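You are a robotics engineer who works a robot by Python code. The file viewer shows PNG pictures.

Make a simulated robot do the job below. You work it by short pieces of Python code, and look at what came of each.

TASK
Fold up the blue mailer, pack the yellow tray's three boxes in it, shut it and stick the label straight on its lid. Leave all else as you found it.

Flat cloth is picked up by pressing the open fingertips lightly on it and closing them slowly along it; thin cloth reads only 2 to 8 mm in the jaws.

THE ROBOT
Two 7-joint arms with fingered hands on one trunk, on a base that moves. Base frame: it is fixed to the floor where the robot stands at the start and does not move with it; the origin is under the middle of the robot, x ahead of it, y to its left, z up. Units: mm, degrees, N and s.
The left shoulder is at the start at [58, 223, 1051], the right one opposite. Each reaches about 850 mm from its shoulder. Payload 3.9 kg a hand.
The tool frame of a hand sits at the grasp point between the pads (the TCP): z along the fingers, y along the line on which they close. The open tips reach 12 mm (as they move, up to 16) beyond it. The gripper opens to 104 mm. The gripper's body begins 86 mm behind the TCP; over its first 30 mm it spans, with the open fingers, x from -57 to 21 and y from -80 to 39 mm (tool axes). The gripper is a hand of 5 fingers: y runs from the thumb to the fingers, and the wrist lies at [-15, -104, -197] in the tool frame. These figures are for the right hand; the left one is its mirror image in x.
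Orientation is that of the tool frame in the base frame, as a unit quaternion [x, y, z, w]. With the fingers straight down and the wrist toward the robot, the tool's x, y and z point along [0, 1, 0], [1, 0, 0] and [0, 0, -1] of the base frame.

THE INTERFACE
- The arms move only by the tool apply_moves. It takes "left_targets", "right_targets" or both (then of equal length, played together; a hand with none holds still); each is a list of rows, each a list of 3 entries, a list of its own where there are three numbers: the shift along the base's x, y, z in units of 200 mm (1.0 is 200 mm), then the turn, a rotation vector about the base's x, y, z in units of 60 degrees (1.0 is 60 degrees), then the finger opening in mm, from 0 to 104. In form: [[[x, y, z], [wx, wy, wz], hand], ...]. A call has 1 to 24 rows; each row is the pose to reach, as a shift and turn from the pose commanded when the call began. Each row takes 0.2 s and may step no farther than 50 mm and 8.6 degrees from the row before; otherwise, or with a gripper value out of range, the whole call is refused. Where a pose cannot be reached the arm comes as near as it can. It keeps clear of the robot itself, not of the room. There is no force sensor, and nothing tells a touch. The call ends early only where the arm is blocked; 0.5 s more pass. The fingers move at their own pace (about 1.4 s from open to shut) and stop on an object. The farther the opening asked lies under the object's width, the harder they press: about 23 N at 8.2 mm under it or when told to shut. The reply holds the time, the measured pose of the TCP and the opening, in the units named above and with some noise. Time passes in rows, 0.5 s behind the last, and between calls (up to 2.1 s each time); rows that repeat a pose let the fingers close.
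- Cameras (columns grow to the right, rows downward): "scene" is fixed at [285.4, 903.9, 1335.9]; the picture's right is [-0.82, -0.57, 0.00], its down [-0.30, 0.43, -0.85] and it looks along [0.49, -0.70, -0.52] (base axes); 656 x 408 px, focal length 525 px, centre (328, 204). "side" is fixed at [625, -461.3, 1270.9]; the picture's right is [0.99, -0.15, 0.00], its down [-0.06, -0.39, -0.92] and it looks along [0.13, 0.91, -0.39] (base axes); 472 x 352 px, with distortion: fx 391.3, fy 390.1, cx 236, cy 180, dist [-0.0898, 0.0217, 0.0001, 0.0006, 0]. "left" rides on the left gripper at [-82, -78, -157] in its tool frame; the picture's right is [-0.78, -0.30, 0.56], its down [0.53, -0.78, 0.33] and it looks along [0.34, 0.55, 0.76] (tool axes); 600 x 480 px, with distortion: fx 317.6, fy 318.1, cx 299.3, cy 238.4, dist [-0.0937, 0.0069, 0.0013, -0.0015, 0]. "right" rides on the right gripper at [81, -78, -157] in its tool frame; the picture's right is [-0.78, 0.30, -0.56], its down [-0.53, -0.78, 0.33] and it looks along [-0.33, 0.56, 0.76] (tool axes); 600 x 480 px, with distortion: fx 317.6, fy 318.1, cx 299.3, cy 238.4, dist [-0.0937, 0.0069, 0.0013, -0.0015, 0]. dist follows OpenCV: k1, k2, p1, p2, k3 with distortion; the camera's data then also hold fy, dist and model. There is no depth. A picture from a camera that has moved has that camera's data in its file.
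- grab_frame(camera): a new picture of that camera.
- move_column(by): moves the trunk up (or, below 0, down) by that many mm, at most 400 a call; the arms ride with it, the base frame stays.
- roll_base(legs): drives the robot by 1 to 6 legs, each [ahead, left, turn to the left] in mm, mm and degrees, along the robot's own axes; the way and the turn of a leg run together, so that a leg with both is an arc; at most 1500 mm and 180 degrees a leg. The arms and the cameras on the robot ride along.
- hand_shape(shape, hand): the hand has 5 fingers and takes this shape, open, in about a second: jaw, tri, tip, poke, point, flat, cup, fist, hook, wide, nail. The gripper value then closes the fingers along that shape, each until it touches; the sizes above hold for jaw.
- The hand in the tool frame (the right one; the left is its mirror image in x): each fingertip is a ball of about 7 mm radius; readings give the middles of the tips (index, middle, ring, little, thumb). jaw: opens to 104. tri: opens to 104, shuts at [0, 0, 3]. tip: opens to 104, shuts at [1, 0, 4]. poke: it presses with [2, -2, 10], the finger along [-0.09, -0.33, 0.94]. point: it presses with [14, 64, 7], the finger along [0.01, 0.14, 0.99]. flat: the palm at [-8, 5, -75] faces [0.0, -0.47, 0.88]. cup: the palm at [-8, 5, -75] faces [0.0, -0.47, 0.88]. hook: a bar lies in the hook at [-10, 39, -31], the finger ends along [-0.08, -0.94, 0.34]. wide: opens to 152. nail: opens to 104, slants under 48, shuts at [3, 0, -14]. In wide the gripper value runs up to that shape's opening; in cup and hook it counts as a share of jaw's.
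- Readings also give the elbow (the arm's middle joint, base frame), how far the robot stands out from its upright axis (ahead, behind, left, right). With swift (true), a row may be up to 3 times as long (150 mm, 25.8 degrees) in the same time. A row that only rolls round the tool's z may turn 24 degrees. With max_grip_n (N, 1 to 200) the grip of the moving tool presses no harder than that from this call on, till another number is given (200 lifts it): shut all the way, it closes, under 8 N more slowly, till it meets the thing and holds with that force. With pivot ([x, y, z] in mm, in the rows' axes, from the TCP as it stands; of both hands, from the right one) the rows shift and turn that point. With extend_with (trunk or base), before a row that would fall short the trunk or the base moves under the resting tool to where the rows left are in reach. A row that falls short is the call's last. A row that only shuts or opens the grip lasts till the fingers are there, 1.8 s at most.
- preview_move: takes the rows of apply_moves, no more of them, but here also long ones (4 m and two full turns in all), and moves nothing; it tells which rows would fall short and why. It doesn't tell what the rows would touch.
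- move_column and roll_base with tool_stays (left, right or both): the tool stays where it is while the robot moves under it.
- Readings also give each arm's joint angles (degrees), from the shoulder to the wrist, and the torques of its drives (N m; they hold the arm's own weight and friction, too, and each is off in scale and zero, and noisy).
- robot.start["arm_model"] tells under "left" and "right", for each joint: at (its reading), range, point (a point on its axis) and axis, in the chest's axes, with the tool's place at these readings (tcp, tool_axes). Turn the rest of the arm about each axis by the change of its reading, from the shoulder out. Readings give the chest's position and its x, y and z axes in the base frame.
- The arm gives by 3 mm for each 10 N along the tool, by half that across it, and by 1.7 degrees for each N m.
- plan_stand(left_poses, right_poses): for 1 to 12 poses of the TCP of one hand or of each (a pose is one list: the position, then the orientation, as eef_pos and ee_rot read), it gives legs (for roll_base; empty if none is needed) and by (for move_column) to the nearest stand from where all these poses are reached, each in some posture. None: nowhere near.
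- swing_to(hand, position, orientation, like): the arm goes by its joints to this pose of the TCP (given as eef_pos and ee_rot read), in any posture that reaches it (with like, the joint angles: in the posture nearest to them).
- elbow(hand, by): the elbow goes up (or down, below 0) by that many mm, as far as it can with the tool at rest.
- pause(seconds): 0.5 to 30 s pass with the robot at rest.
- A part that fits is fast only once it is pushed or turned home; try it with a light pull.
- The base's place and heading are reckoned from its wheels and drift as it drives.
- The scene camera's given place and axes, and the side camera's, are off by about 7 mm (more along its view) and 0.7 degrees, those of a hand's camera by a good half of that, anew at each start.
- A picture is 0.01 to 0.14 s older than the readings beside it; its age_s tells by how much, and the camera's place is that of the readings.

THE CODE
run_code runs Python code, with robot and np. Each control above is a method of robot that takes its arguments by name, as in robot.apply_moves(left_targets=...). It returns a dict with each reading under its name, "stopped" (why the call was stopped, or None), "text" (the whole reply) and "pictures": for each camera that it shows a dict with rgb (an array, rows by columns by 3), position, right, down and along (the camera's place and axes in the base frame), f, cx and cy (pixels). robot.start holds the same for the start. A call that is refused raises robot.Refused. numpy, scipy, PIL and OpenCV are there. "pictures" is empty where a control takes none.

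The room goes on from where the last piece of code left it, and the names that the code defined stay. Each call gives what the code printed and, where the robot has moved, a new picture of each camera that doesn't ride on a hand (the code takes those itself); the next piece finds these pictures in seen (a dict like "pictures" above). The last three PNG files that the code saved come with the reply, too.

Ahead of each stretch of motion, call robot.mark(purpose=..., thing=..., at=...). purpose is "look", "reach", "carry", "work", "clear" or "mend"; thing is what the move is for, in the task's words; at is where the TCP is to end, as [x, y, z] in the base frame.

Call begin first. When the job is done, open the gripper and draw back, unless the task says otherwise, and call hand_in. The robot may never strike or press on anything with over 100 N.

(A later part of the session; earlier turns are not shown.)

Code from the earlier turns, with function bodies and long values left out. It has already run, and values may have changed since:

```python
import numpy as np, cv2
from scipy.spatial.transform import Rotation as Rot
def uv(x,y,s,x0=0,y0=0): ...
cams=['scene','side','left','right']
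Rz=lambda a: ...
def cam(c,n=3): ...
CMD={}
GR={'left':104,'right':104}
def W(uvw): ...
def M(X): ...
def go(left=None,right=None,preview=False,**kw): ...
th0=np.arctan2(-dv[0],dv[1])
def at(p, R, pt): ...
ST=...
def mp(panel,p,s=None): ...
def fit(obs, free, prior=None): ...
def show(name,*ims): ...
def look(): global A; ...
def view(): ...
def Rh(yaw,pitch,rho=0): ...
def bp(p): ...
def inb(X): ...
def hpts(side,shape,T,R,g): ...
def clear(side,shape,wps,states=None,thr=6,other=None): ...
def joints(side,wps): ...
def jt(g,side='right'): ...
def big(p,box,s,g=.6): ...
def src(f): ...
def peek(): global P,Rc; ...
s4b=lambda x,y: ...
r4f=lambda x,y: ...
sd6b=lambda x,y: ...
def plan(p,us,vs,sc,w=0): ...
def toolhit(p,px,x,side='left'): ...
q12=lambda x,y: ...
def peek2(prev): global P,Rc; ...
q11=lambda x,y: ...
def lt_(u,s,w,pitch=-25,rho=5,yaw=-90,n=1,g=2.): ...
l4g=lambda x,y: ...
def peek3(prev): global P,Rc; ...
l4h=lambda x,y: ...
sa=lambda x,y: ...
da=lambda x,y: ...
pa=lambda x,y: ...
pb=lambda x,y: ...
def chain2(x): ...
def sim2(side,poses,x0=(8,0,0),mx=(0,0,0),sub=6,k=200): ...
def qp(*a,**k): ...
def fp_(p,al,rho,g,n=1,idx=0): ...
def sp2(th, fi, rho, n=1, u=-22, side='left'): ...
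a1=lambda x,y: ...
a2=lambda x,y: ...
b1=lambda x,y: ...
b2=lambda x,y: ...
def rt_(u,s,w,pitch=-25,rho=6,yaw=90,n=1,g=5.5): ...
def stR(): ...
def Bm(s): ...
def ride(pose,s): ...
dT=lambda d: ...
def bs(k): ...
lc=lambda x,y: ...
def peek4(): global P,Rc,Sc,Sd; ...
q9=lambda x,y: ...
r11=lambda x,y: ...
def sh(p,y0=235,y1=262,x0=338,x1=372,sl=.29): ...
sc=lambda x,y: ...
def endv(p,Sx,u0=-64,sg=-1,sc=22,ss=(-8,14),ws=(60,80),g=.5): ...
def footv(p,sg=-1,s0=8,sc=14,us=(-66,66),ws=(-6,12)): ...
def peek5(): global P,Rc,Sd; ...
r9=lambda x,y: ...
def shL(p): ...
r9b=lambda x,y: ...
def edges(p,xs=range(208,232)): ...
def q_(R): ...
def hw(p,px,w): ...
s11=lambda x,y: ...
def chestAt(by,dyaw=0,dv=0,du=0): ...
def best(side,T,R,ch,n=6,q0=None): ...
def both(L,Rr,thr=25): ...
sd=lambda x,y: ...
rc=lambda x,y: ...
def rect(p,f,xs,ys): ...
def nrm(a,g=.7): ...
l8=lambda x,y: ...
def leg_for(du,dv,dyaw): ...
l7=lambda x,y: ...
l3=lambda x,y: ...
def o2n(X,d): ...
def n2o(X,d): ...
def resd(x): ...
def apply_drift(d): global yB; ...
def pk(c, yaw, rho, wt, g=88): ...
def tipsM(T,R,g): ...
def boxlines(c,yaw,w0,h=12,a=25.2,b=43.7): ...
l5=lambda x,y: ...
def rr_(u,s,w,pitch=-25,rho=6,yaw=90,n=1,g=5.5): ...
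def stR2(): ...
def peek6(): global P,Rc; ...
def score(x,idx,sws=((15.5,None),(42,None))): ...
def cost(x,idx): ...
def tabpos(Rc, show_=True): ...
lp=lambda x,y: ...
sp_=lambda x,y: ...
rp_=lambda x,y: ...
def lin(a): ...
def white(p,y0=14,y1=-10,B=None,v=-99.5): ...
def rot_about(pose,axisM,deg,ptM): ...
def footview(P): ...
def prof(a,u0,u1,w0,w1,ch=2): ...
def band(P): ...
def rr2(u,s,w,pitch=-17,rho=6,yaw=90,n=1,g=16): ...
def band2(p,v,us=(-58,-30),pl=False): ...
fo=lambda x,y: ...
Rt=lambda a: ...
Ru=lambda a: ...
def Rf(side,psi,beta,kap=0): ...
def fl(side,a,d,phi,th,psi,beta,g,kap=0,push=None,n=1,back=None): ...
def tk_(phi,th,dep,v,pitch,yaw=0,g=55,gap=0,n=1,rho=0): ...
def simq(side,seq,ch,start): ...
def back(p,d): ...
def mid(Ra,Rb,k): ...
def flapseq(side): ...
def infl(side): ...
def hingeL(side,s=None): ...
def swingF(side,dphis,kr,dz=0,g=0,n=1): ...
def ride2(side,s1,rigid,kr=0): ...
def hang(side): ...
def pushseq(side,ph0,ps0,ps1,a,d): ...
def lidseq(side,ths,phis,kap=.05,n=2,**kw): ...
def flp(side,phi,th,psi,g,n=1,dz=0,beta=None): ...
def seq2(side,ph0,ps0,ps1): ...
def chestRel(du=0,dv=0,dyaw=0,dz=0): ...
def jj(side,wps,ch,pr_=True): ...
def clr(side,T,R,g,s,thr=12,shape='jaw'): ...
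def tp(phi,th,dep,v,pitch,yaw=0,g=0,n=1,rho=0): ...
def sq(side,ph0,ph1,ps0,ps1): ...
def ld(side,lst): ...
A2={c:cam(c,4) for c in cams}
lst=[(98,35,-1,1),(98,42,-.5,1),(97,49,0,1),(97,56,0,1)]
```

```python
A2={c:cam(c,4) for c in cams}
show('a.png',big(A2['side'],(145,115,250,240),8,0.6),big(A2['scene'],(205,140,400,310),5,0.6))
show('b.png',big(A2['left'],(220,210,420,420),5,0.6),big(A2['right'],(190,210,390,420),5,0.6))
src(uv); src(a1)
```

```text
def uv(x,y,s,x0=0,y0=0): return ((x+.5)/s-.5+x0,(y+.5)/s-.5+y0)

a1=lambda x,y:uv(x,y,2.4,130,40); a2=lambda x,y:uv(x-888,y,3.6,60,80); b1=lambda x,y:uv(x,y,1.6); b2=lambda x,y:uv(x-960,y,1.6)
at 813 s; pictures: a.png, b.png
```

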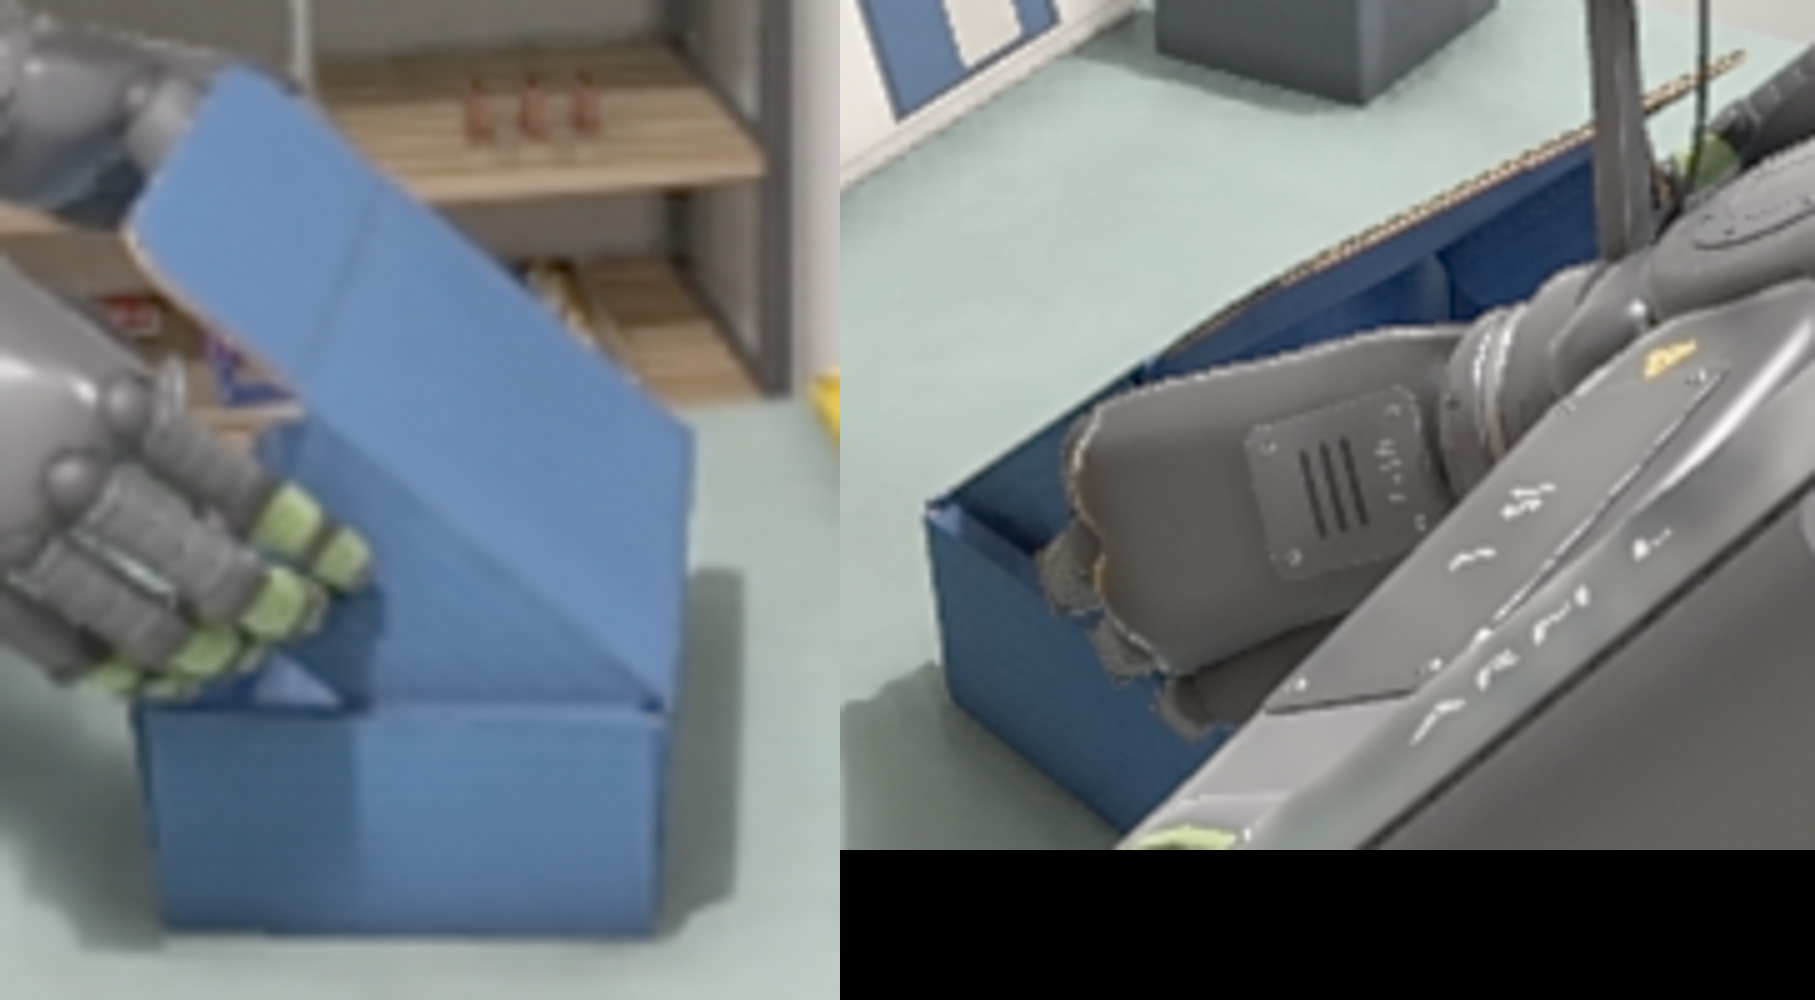

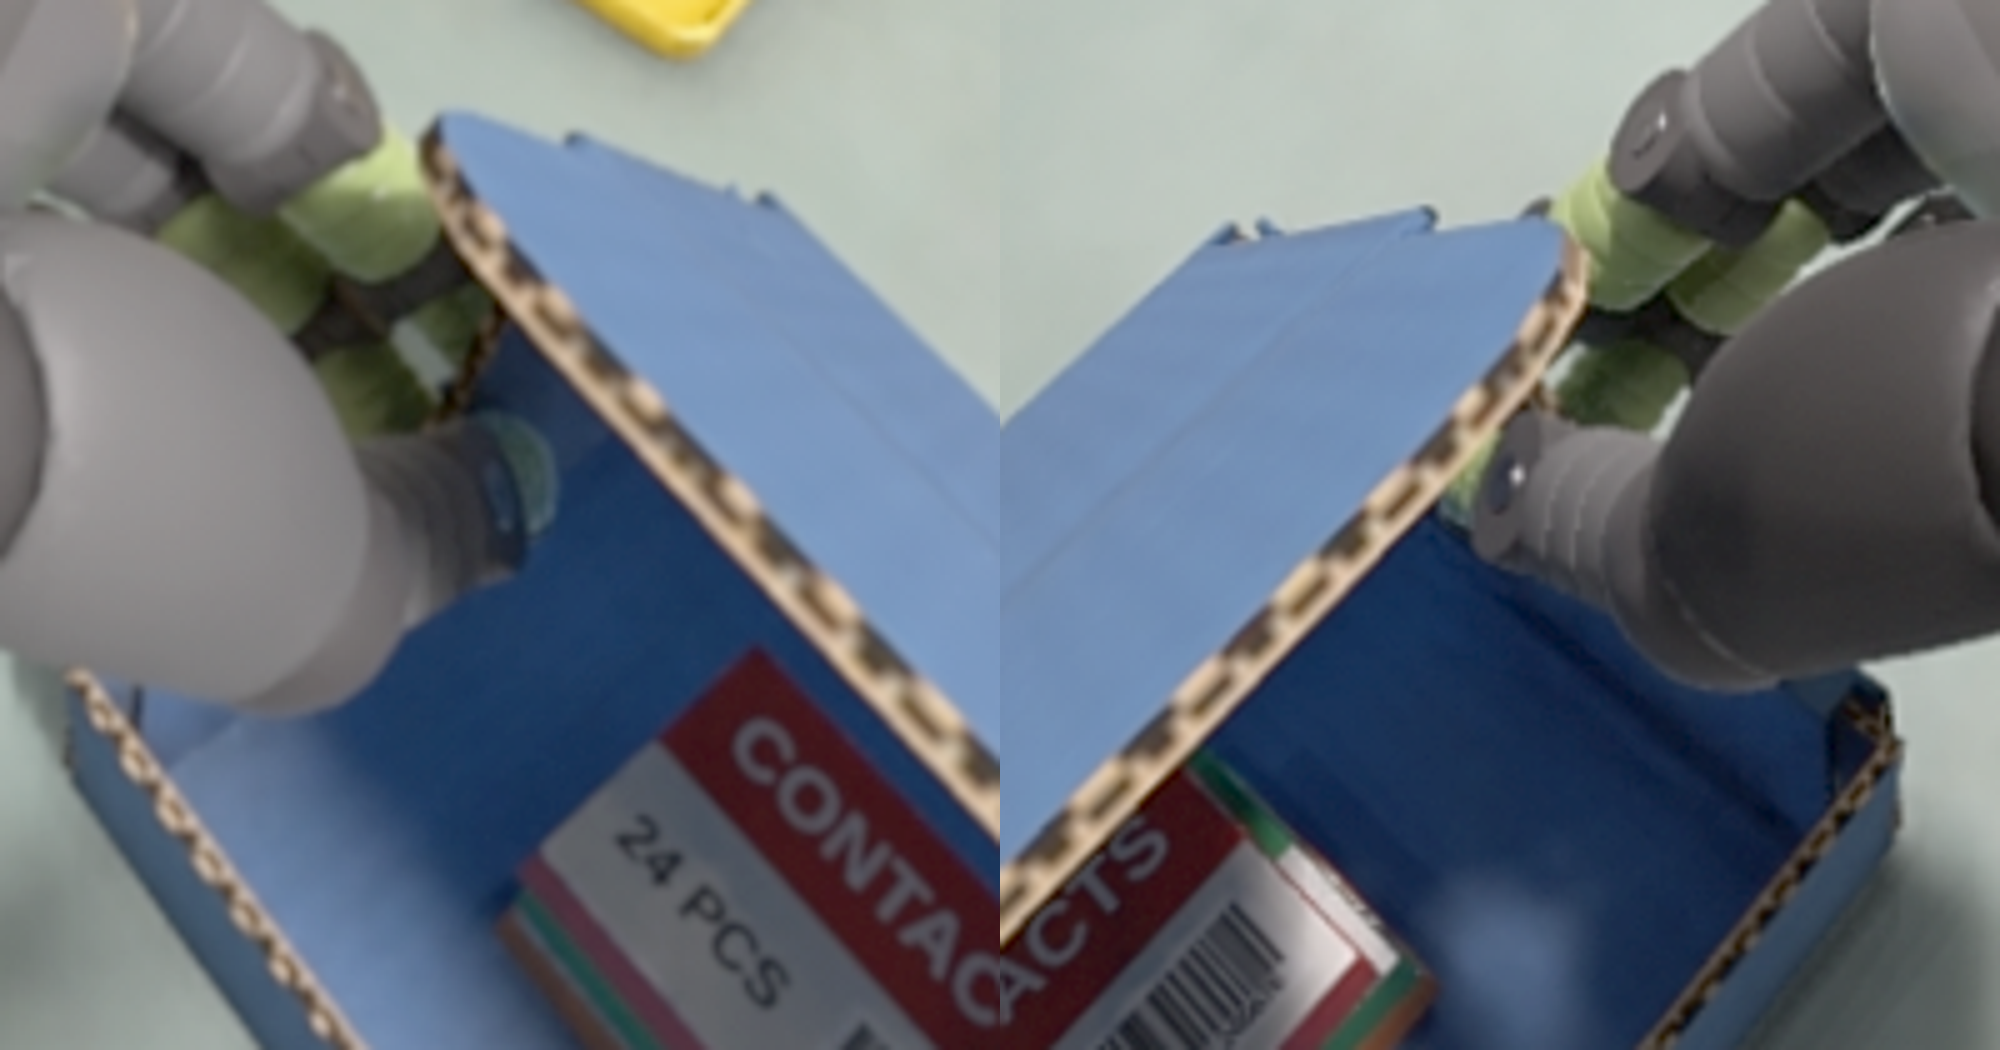

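```python
l_=lambda x,y:uv(x,y,5,220,210); r_=lambda x,y:uv(x-1000,y,5,190,210); s_=lambda x,y:uv(x,y,8,145,115); c_=lambda x,y:uv(x-840,y,5,205,140)
fit([(A2['left'],l_(570,137),'lid',(264,98,-1)),(A2['left'],l_(763,197),'back',(135.5,103,-1)),(A2['left'],l_(72,675),'front',(-134,104.5,-1)),(A2['left'],l_(68,765),'base',(-68,105,-2)),
     (A2['right'],r_(1430,210),'lid',(264,-98,-1)),(A2['right'],r_(1232,228),'back',(135.5,-103,-1)),(A2['right'],r_(1895,742),'front',(-134,-104.5,-1)),(A2['right'],r_(1895,838),'base',(-68,-105,-2)),
     (A2['side'],s_(165,928),'base',(-68,-107,-2)),(A2['side'],s_(657,930),'base',(68,-107,-2)),(A2['side'],s_(385,178),'lid',(264,97,-1)),(A2['side'],s_(302,400),'lid',(264,-97,-1)),
     (A2['scene'],c_(953,700),'base',(68,107,-2))],['u','v','yaw','lid','back','front']); yB=ST['yaw']
print(infl('left'),infl('right'))
```

```text
{'u': 11.0, 'v': 61.2, 'yaw': -14.7, 'lid': 49.7, 'back': 88.1, 'front': 87.1} res [[-0.2, -0.8], [1.5, 0.8], [1.2, 1.3], [1.7, 8.6], [0.6, 0.3], [-2.3, 2.1], [-0.2, 0.6], [-1.3, 4.1], [0.8, 0.7], [0.6, 0.9], [0.1, -0.5], [-0.1, -0.7], [-0.1, 0.7]]
[[91.6, 27.3, -3.2], [94.5, 44.7, -3.2], [98.6, 60.8, -5.6], [99.7, 38.6, 10.7]] [[91.3, 23.5, -8.6], [91.9, 39.4, -12.3], [96.1, 57.3, -15.4], [97.4, 34.9, 2.5]]
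at 813 s; pictures: none, as the robot has not moved
```

```python
ST.update(v=60.3,yaw=-14.5,back=87,lid=51,dustL=95,dustR=92); yB=ST['yaw']
Rc0=CMD['right'][1]; Tc0=M(CMD['right'][0])
def hp(side): return hpts(side,'jaw',M(CMD[side][0]),CMD[side][1],GR[side])[:2]
for vv,yw in((-15,10),(-30,10),(-30,20),(-40,20)):
    pt_=tp(0,ST['lid'],44,vv,50,yw,34)
    X,r_,n_=hpts('right','jaw',pt_[0],pt_[1],34); Y,r2=hp('left'); D=np.linalg.norm(X[:,None]-Y,axis=2)-r_[:,None]-r2
    print(vv,yw,D.min().round(),n_[D.min(1).argmin()],inb(pt_[0]).round())
print(inb(Tc0).round(),(Rz(th0+np.radians(yB)).T@Rc0).round(2))
for nm,p in(('lw',[15,-104,-197]),('lcam',[-84,-84,-166])): print(nm,inb(M(CMD['left'][0]+CMD['left'][1]@np.array(p))).round())
# left anchor candidates
def anc(yaw,pitch,u=-35,v=104,w=77.5,g=50,n=1,rho=0,f=1):
    R=Rh(yB+yaw,pitch,rho); return at(bp([u,v,w]),R,jt(g,'left')[f]),R,g,n
ch=chestRel()
for yw in(-30,-50,-70,-90):
    for pt in(35,50):
        a_=anc(yw,pt); print(yw,pt,best('left',a_[0],a_[1],ch),clr('left',a_[0],a_[1],50,dict(ST,lid=35),8))
```

```text
-15 10 -26.0 cam [[-58. -15. 186.]]
-30 10 -17.0 cam [[-58. -30. 186.]]
-30 20 14.0 cam [[-58. -31. 186.]]
-40 20 23.0 cam [[-58. -41. 186.]]
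[[-23. -98. 106.]] [[ 0.6   0.43  0.67]
 [ 0.29 -0.9   0.32]
 [ 0.74  0.   -0.67]]
lw [[-211.   61.  226.]]
lcam [[-121.   43.  279.]]
-30 35 (np.float64(0.0), [3, 86, -61, 126, -68, -40, 131], [-194.0, 553.0, 368.0]) {'earLF': (6.3, 'm2'), 'outL': (1.4, 'm2'), 'spL': (-0.7, 'm2'), 'inL': (1.4, 'm2'), 'dustL': (3.1, 'm1')}
-30 50 (np.float64(0.0), [4, 78, -68, 116, -91, -55, 145], [-197.0, 545.0, 325.0]) {'front': (5.0, 't2'), 'earLF': (4.8, 't2'), 'outL': (1.4, 'm2'), 'spL': (-0.7, 'm2'), 'inL': (1.4, 'm2')}
-50 35 (np.float64(0.0), [-43, 71, 4, 115, 6, 16, 45], [-265.0, 571.0, 318.0]) {'earLF': (6.3, 'm2'), 'outL': (1.4, 'm2'), 'spL': (-0.7, 'm2'), 'inL': (1.4, 'm2'), 'dustL': (3.4, 'm1')}
-50 50 (np.float64(0.0), [-10, 79, -46, 105, 50, 45, 3], [-206.0, 553.0, 334.0]) {'earLF': (6.3, 'm2'), 'outL': (1.4, 'm2'), 'spL': (-0.7, 'm2'), 'inL': (1.4, 'm2')}
-70 35 (np.float64(0.0), [-13, 31, 25, 100, 103, -77, -76], [-313.0, 444.0, 136.0]) {'earLF': (6.3, 'm2'), 'outL': (1.4, 'm2'), 'spL': (-0.7, 'm2'), 'inL': (0.4, 'i2'), 'dustL': (3.5, 'm1')}
-70 50 (np.float64(0.0), [-10, 23, 28, 89, 112, -84, -89], [-319.0, 408.0, 115.0]) {'earLF': (6.3, 'm2'), 'outL': (1.4, 'm2'), 'spL': (-0.7, 'm2'), 'inL': (0.3, 'i2')}
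-90 35 (np.float64(0.0), [50, 76, -87, 83, -9, 62, 57], [-142.0, 514.0, 347.0]) {'earLF': (6.3, 'm2'), 'outL': (1.4, 'm2'), 'spL': (-0.7, 'm2'), 'inL': (1.4, 'm2'), 'dustL': (3.4, 'm1')}
-90 50 (np.float64(0.0), [4, 37, 9, 71, 123, -96, -97], [-230.0, 433.0, 154.0]) {'earLF': (6.3, 'm2'), 'outL': (1.4, 'm2'), 'spL': (-0.7, 'm2'), 'inL': (1.4, 'm2')}
at 813 s; pictures: none, as the robot has not moved
```

```python
def Rt(beta,gam): return Rh(yB,beta)@Rot.from_euler('y',-gam,degrees=True).as_matrix()
print((Rz(th0+np.radians(yB)).T@Rt(45,22)).round(2))
def tq_(phi,th,beta,g=0,n=1,dep=44,v=-32,gam=22,dz=0):
    s=dict(ST,lid=th,tuck=phi); R=Rt(beta,gam)
    return at(mp('tuck',(264+dep,v,-1),s),R,[0,0,3])+[0,0,dz],R,g,n
pt_=tq_(0,ST['lid'],44,34,2)
Rr=[(None,None,22,1),(bp([-56,-110,130]),mid(Rc0,pt_[1],.08),26,1),(bp([-100,-100,175]),mid(Rc0,pt_[1],.55),32,5),back(pt_,40)[:3]+(5,),pt_]
clear('right','jaw',Rr,thr=12,other=hp('left'))
go(right=Rr,preview=True)
joints('right',Rr)
```

```text
[[ 0.26  0.71  0.66]
 [ 0.93  0.   -0.37]
 [-0.26  0.71 -0.66]]
0 wp 0 {'outR': (10.7, 'r2'), 'spR': (10.2, 'r2'), 'dustR': (-0.4, 'i2')}
1 wp 1 {'dustR': (5.8, 't2')}
2 wp 2 {}
3 wp 2 {}
4 wp 2 {}
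5 wp 2 {'hand': (5.2, 'cam')}
6 wp 2 {'hand': (-6.0, 'cam')}
7 wp 3 {'hand': (-21.6, 'cam'), 'tuck': (4.4, 'i2')}
8 wp 3 {'tuck': (-1.0, 'i2'), 'hand': (-29.3, 'cam')}
9 wp 3 {'tuck': (1.8, 'i2'), 'hand': (-29.6, 'cam')}
10 wp 3 {'tuck': (9.2, 'i2'), 'hand': (-24.8, 'cam')}
11 wp 3 {'hand': (-27.7, 'wrist')}
12 wp 4 {'hand': (-38.8, 'cam')}
13 wp 4 {'hand': (-57.3, 'cam')}
14 rows: right hand would fall short: row 10, 11, 12, 13, 14 (row 10: the arm would meet the robot's body; short by 11.0 mm and 4.0 degrees; no clear posture reaches the last pose from here; it does with the base 0.0 mm ahead and 100.0 to the left; it does with the tool turned by [12.0, 8.0, 4.0] degrees about the base axes; with extend_with the robot looks for a place from which the rows are in reach)
right fingertips at the last pose, as now bent (base frame): [[620.0, 366.0, 1008.0], [611.0, 353.0, 1011.0], [598.0, 340.0, 1016.0], [586.0, 332.0, 1029.0], [605.0, 363.0, 1000.0]]
0 [12, -11, -54, 103, -46, -86, 114] 0.0 [-449.  -93.  100.]
1 [7, -11, -55, 111, -52, -88, 103] 0.0 [-473.  -79.   95.]
2 [6, -12, -57, 112, -56, -89, 95] 0.0 [-475.  -73.   96.]
3 [5, -13, -59, 113, -60, -89, 88] 0.0 [-478.  -67.   96.]
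4 [4, -13, -60, 113, -64, -89, 81] 0.0 [-481.  -61.   97.]
5 [4, -14, -62, 114, -67, -89, 73] 0.0 [-485.  -56.   97.]
6 [3, -14, -64, 115, -71, -88, 66] 0.0 [-489.  -52.   97.]
7 [5, -16, -66, 111, -72, -88, 61] 0.0 [-475.  -47.  102.]
8 [7, -18, -68, 108, -74, -89, 56] 0.0 [-462.  -43.  107.]
9 [9, -20, -70, 104, -74, -89, 51] 0.0 [-448.  -39.  112.]
10 [11, -22, -72, 101, -74, -89, 46] 0.0 [-435.  -35.  118.]
11 [14, -23, -74, 98, -74, -89, 41] 2.1 [-421.  -33.  125.]
12 [15, -21, -73, 97, -72, -88, 43] 0.0 [-417.  -44.  123.]
13 [17, -20, -72, 95, -70, -87, 45] 0.0 [-413.  -57.  122.]
at 813 s; pictures: scene, side
```

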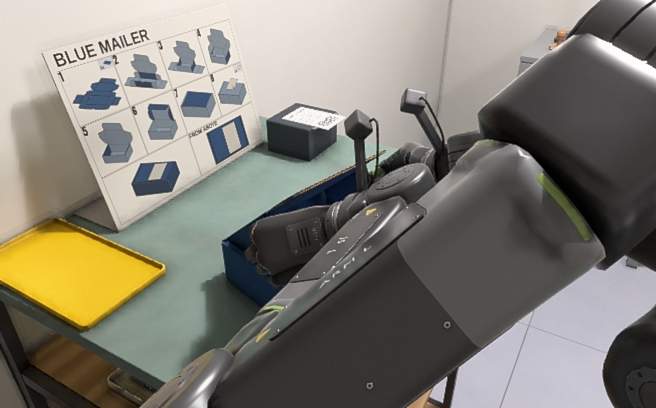

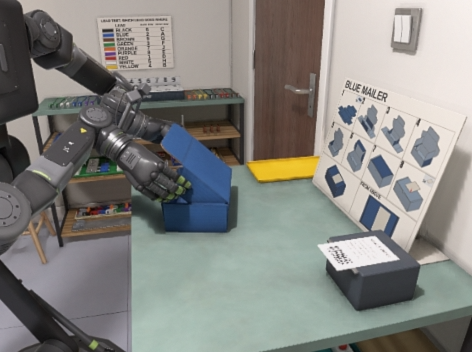

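```python
def Rt(beta,gam): return Rh(yB,beta)@Rot.from_euler('y',gam,degrees=True).as_matrix()
pt_=tq_(0,ST['lid'],44,34,2)
Rr=[(None,None,22,1),(bp([-58,-110,130]),mid(Rc0,pt_[1],.08),26,1),(bp([-104,-100,175]),mid(Rc0,pt_[1],.55),32,5),back(pt_,42)[:3]+(4,),pt_]
clear('right','jaw',Rr,thr=14,other=hp('left'))
go(right=Rr,preview=True)
fold=[tq_(0,51,44),tq_(12,44,42),tq_(30,37,34),tq_(50,33,22),tq_(72,30,10)]
go(right=Rr+fold,preview=True)
```

```text
0 wp 0 {'outR': (10.7, 'r2'), 'spR': (10.2, 'r2'), 'dustR': (-0.4, 'i2')}
1 wp 1 {'dustR': (6.2, 't2')}
2 wp 2 {}
3 wp 2 {}
4 wp 2 {}
5 wp 2 {}
6 wp 2 {}
7 wp 3 {'tuck': (8.0, 'i2')}
8 wp 3 {'tuck': (5.1, 'i2')}
9 wp 3 {'tuck': (5.0, 'm2')}
10 wp 3 {'tuck': (13.5, 'm2')}
11 wp 4 {}
12 wp 4 {}
13 rows: every row is in reach
right fingertips at the last pose, as now bent (base frame): [[617.0, 368.0, 1011.0], [616.0, 353.0, 1006.0], [612.0, 336.0, 1001.0], [607.0, 317.0, 1006.0], [605.0, 363.0, 1000.0]]
20 rows: every row is in reach
right fingertips at the last pose, as now bent (base frame): [[644.0, 363.0, 1000.0], [640.0, 349.0, 995.0], [633.0, 332.0, 992.0], [631.0, 313.0, 997.0], [628.0, 360.0, 997.0]]
at 813 s; pictures: scene, side
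```

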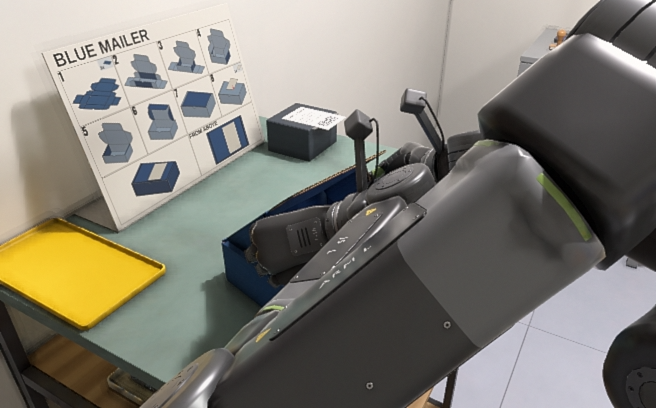

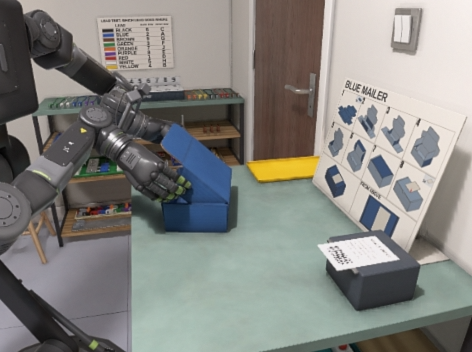

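```python
pt_=tq_(0,ST['lid']+1,44,36,2,dep=40)
Rr=[(None,None,22,1),(bp([-58,-110,130]),mid(Rc0,pt_[1],.08),26,1),(bp([-108,-100,175]),mid(Rc0,pt_[1],.55),34,5),back(pt_,48)[:3]+(4,)]
robot.mark(purpose='reach',thing='blue mailer (tuck flap)',at=[float(x) for x in W(pt_[0])])
r=go(right=Rr); look()
```

```text
left tcp [  9.73 156.82 107.01] err [0.36 1.36 1.23] 0.5deg g 0.1 q [  14.   56.  -52.  138.  -14. -100.  154.] tq [7.36, 6.95, 3.97, 3.71, -0.5, 0.24, -0.33]
   tips [[19.5, 157.1, 109.3], [8.2, 161.7, 97.1], [-5.7, 166.9, 86.8], [-17.5, 181.4, 82.1], [5.2, 147.1, 105.0]]
right tcp [-87.49  33.85 213.31] err [-0.67  1.04  0.59] 0.2deg g 34.5 q [ 55.  13. -94. 128. -27. -84.  94.] tq [11.55, -0.19, 5.15, 4.88, -1.04, 0.37, 0.03]
   tips [[-67.8, 36.1, 229.4], [-66.1, 19.1, 225.6], [-69.2, 2.7, 223.5], [-76.7, -14.9, 229.5], [-103.2, 39.6, 194.1]]
  >> right joints allow a turn about the tool's z of: [60.0, -190.0]
at 817 s; pictures: scene, side, a.png, b.png
```

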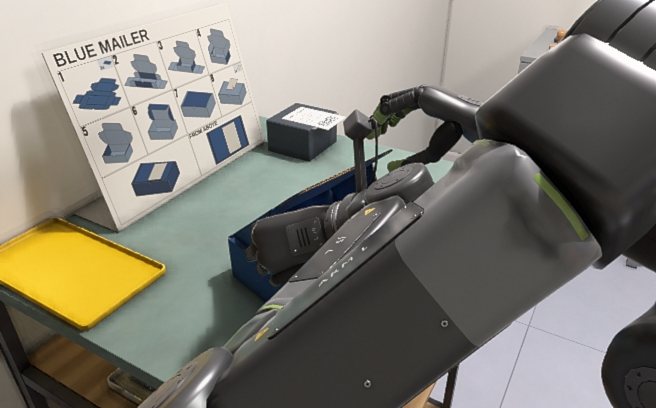

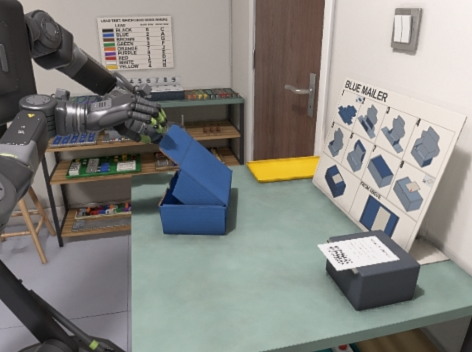

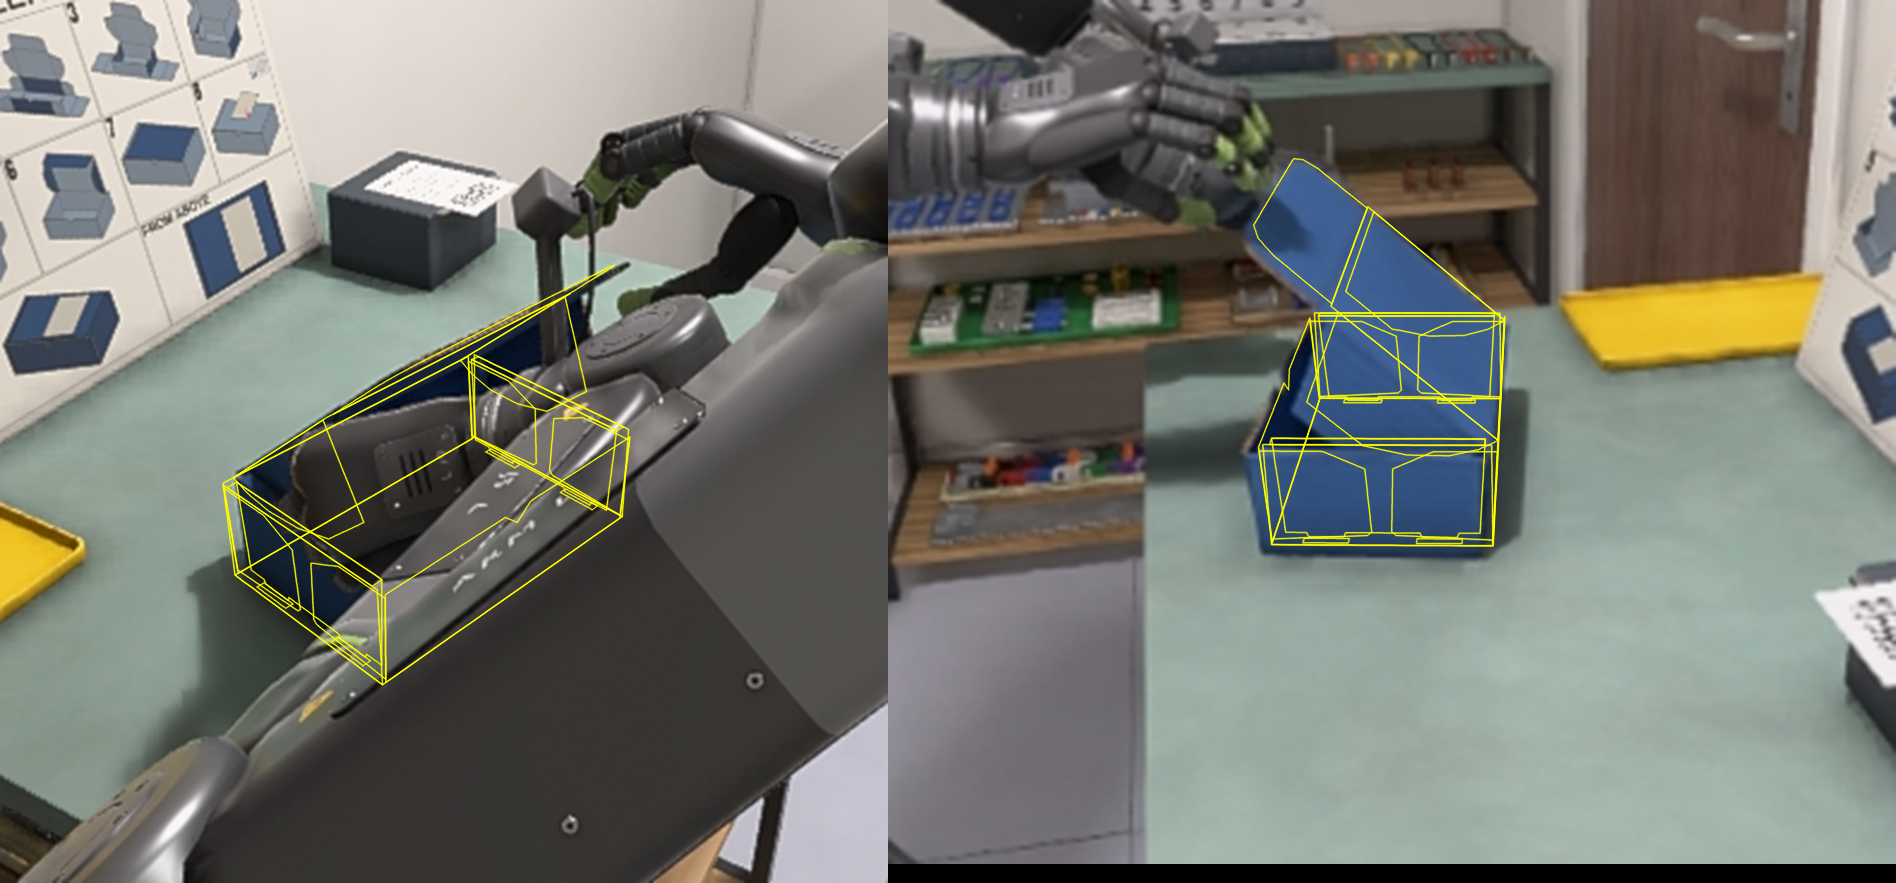

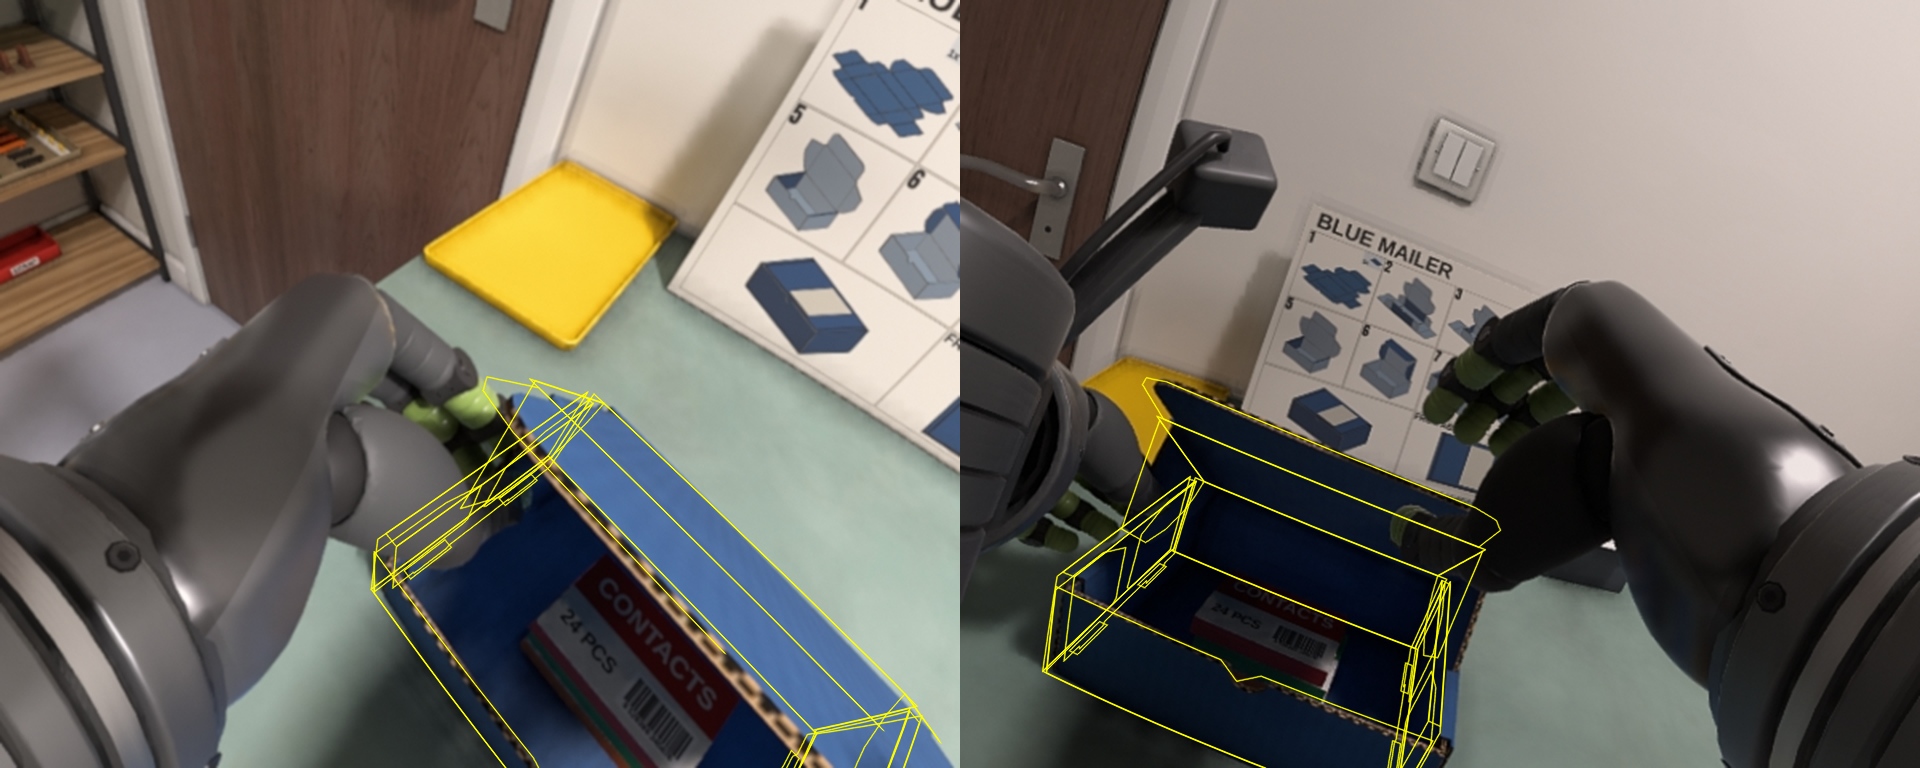

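```python
A2={c:cam(c,4) for c in cams}
show('a.png',big(A2['side'],(145,115,250,240),8,0.6),big(A2['scene'],(205,140,400,310),5,0.6))
show('b.png',big(A2['left'],(220,210,420,420),4,0.6),big(A2['right'],(50,220,340,480),4,0.5))
```

```text
at 817 s; pictures: a.png, b.png
```

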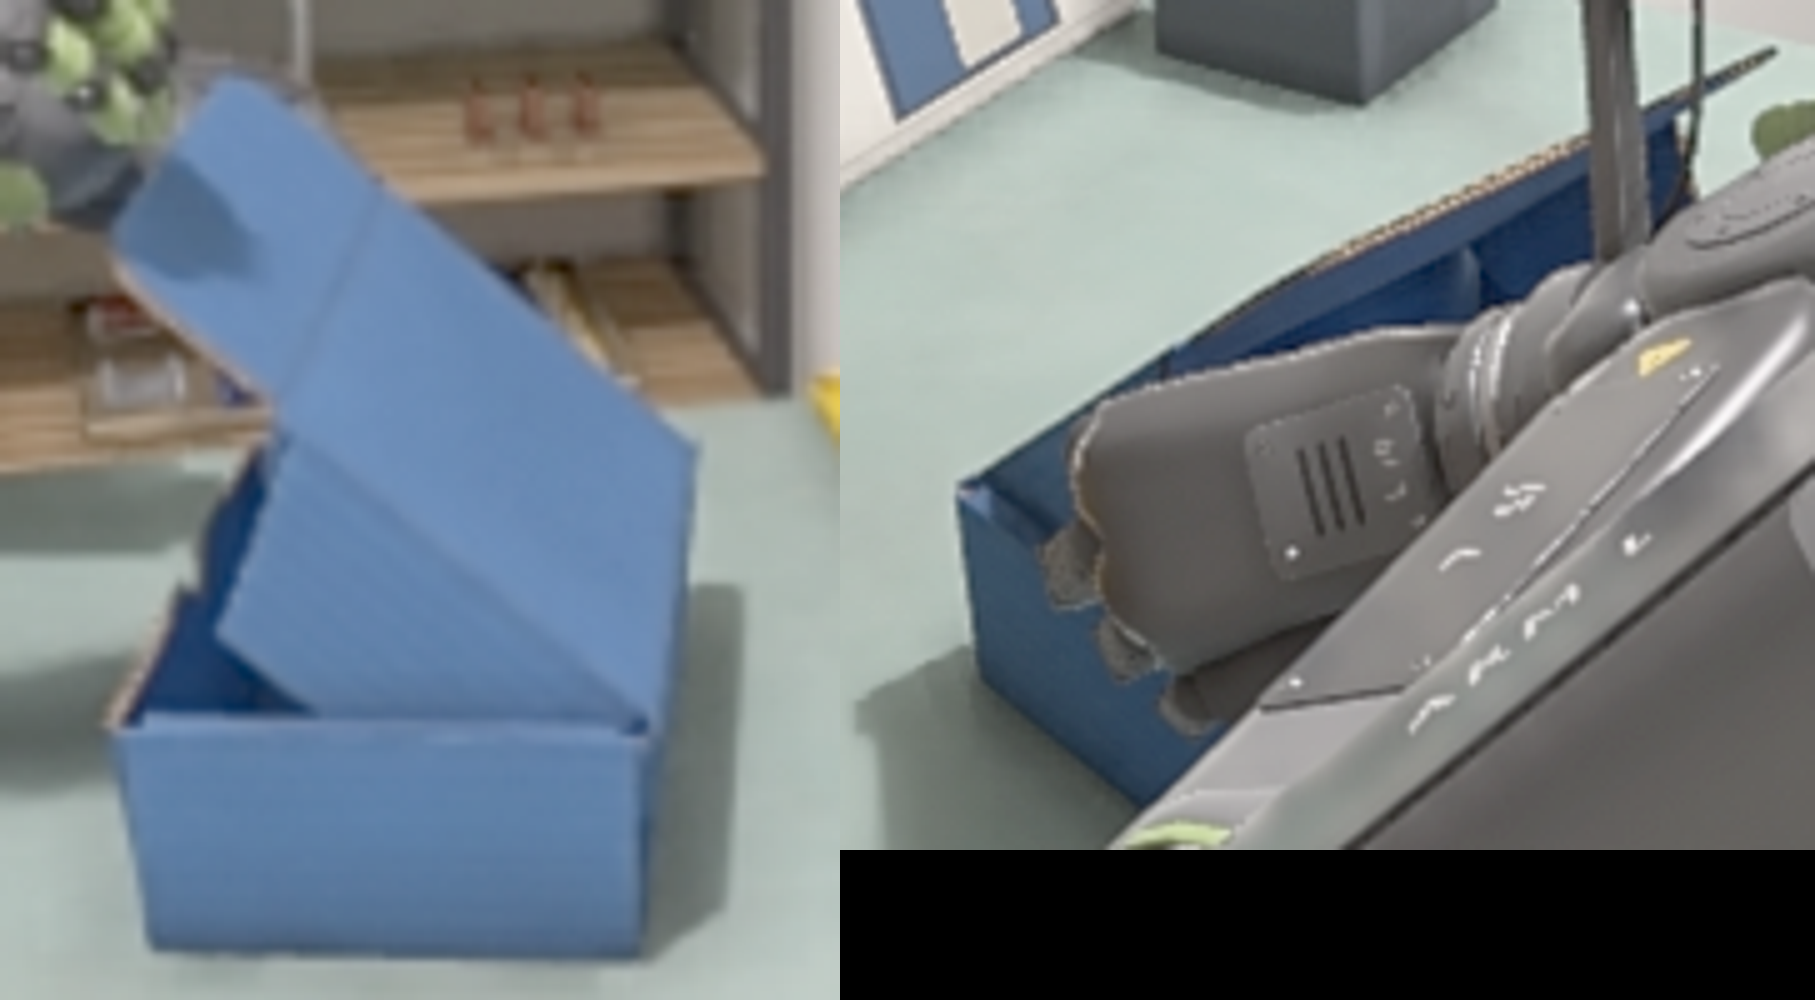

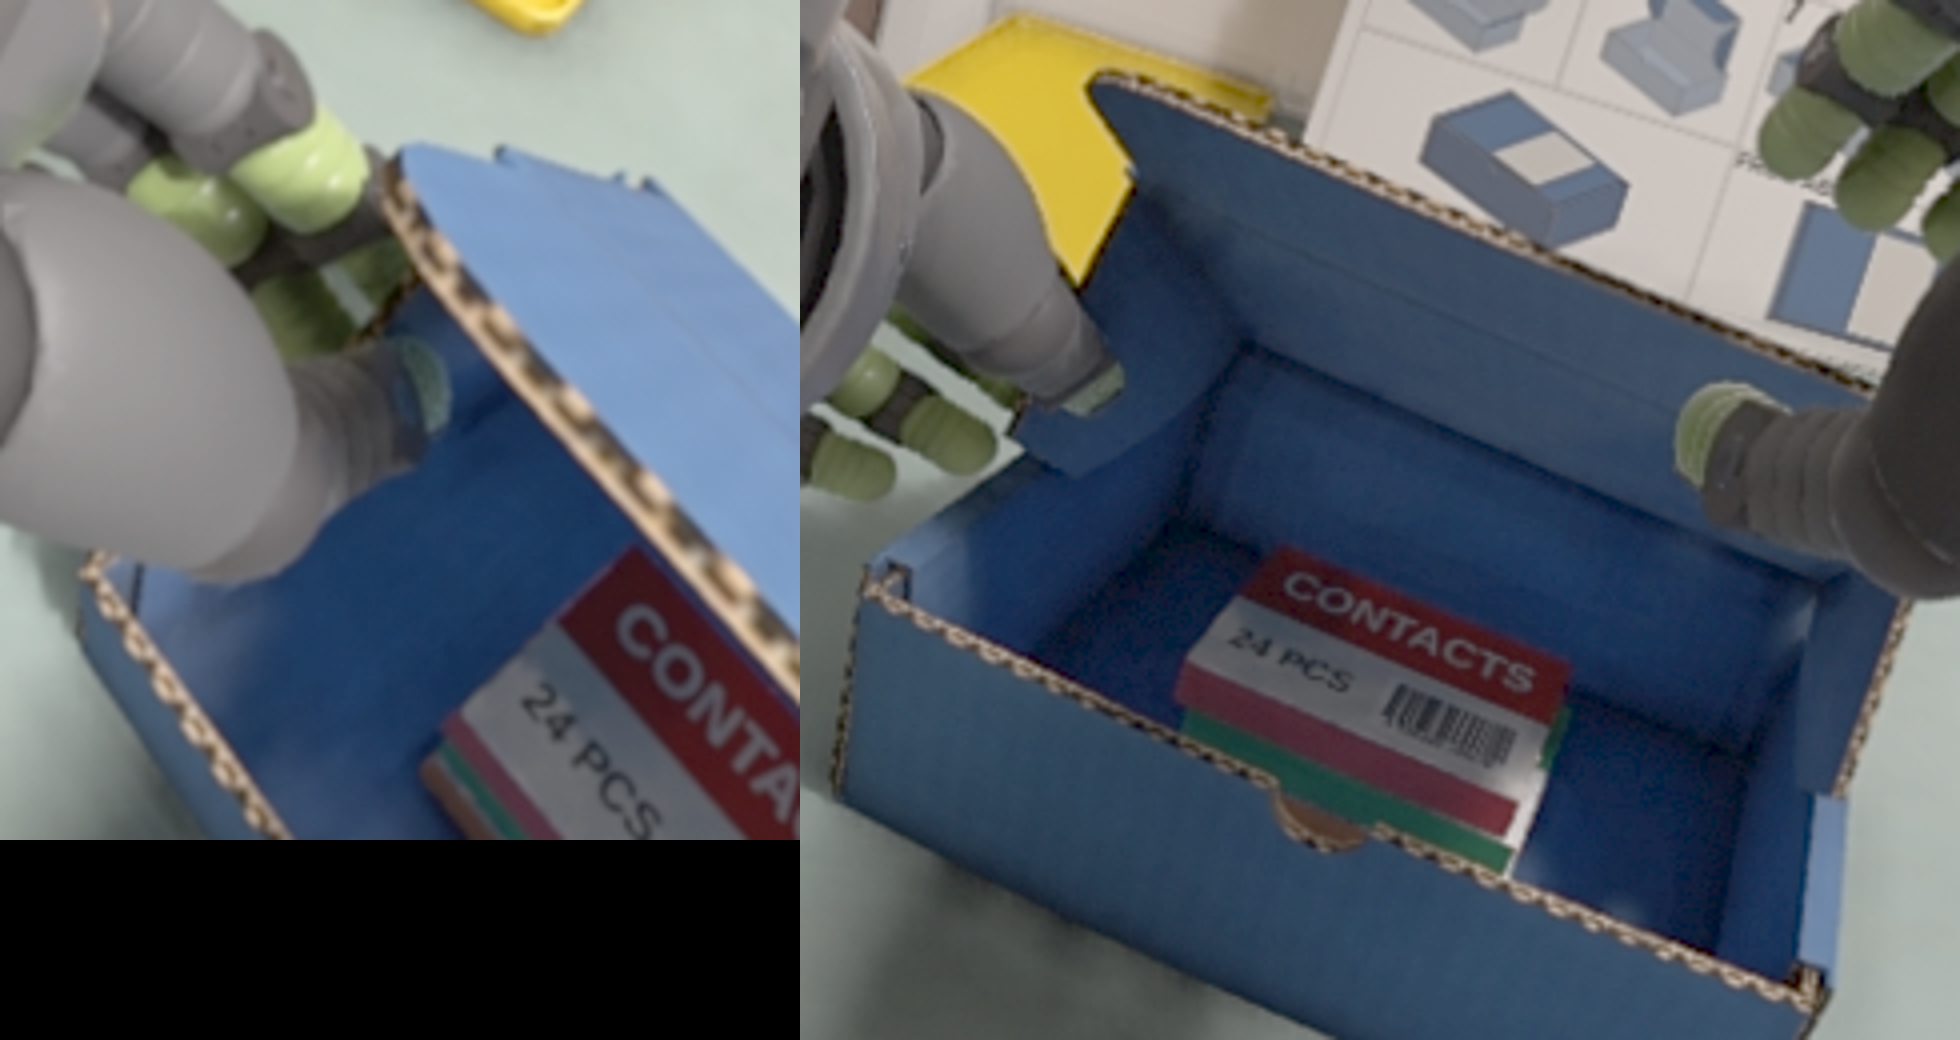

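```python
l_=lambda x,y:uv(x,y,4,220,210); r_=lambda x,y:uv(x-800,y,4,50,220)
fit([(A2['left'],l_(497,150),'lid',(264,98,-1)),(A2['left'],l_(643,180),'back',(135.5,103,-1)),(A2['left'],l_(88,570),'front',(-134,104.5,-1)),
     (A2['right'],r_(1128,172),'lid',(264,97,-1)),(A2['right'],r_(868,588),'front',(-134,104.5,-1)),(A2['right'],r_(1818,1000),'front',(-134,-104.5,-1)),(A2['right'],r_(838,795),'base',(-68,105,-2)),
     (A2['side'],s_(152,946),'base',(-68,-107,-2)),(A2['side'],s_(642,954),'base',(68,-107,-2)),(A2['side'],s_(385,185),'lid',(264,97,-1)),(A2['side'],s_(272,412),'lid',(264,-97,-1)),
     (A2['scene'],c_(980,678),'base',(68,107,-2))],['u','v','yaw','lid','back','front']); yB=ST['yaw']
print(infl('left'))
A=A2; view()
```

```text
{'u': 7.8, 'v': 51.8, 'yaw': -16.2, 'lid': 49.6, 'back': 88.6, 'front': 87.4} res [[-2.0, -1.6], [1.8, 0.4], [0.1, -0.5], [-0.1, 0.1], [1.5, 1.9], [-1.6, 0.4], [2.2, 4.8], [0.2, 0.4], [0.7, 0.7], [-0.1, 0.0], [0.8, -0.2], [0.1, 0.9]]
[[93.2, 26.6, -8.8], [94.2, 43.6, -11.5], [98.4, 61.0, -14.2], [98.6, 38.2, 3.8]]
at 817 s; pictures: a.png, b.png
```

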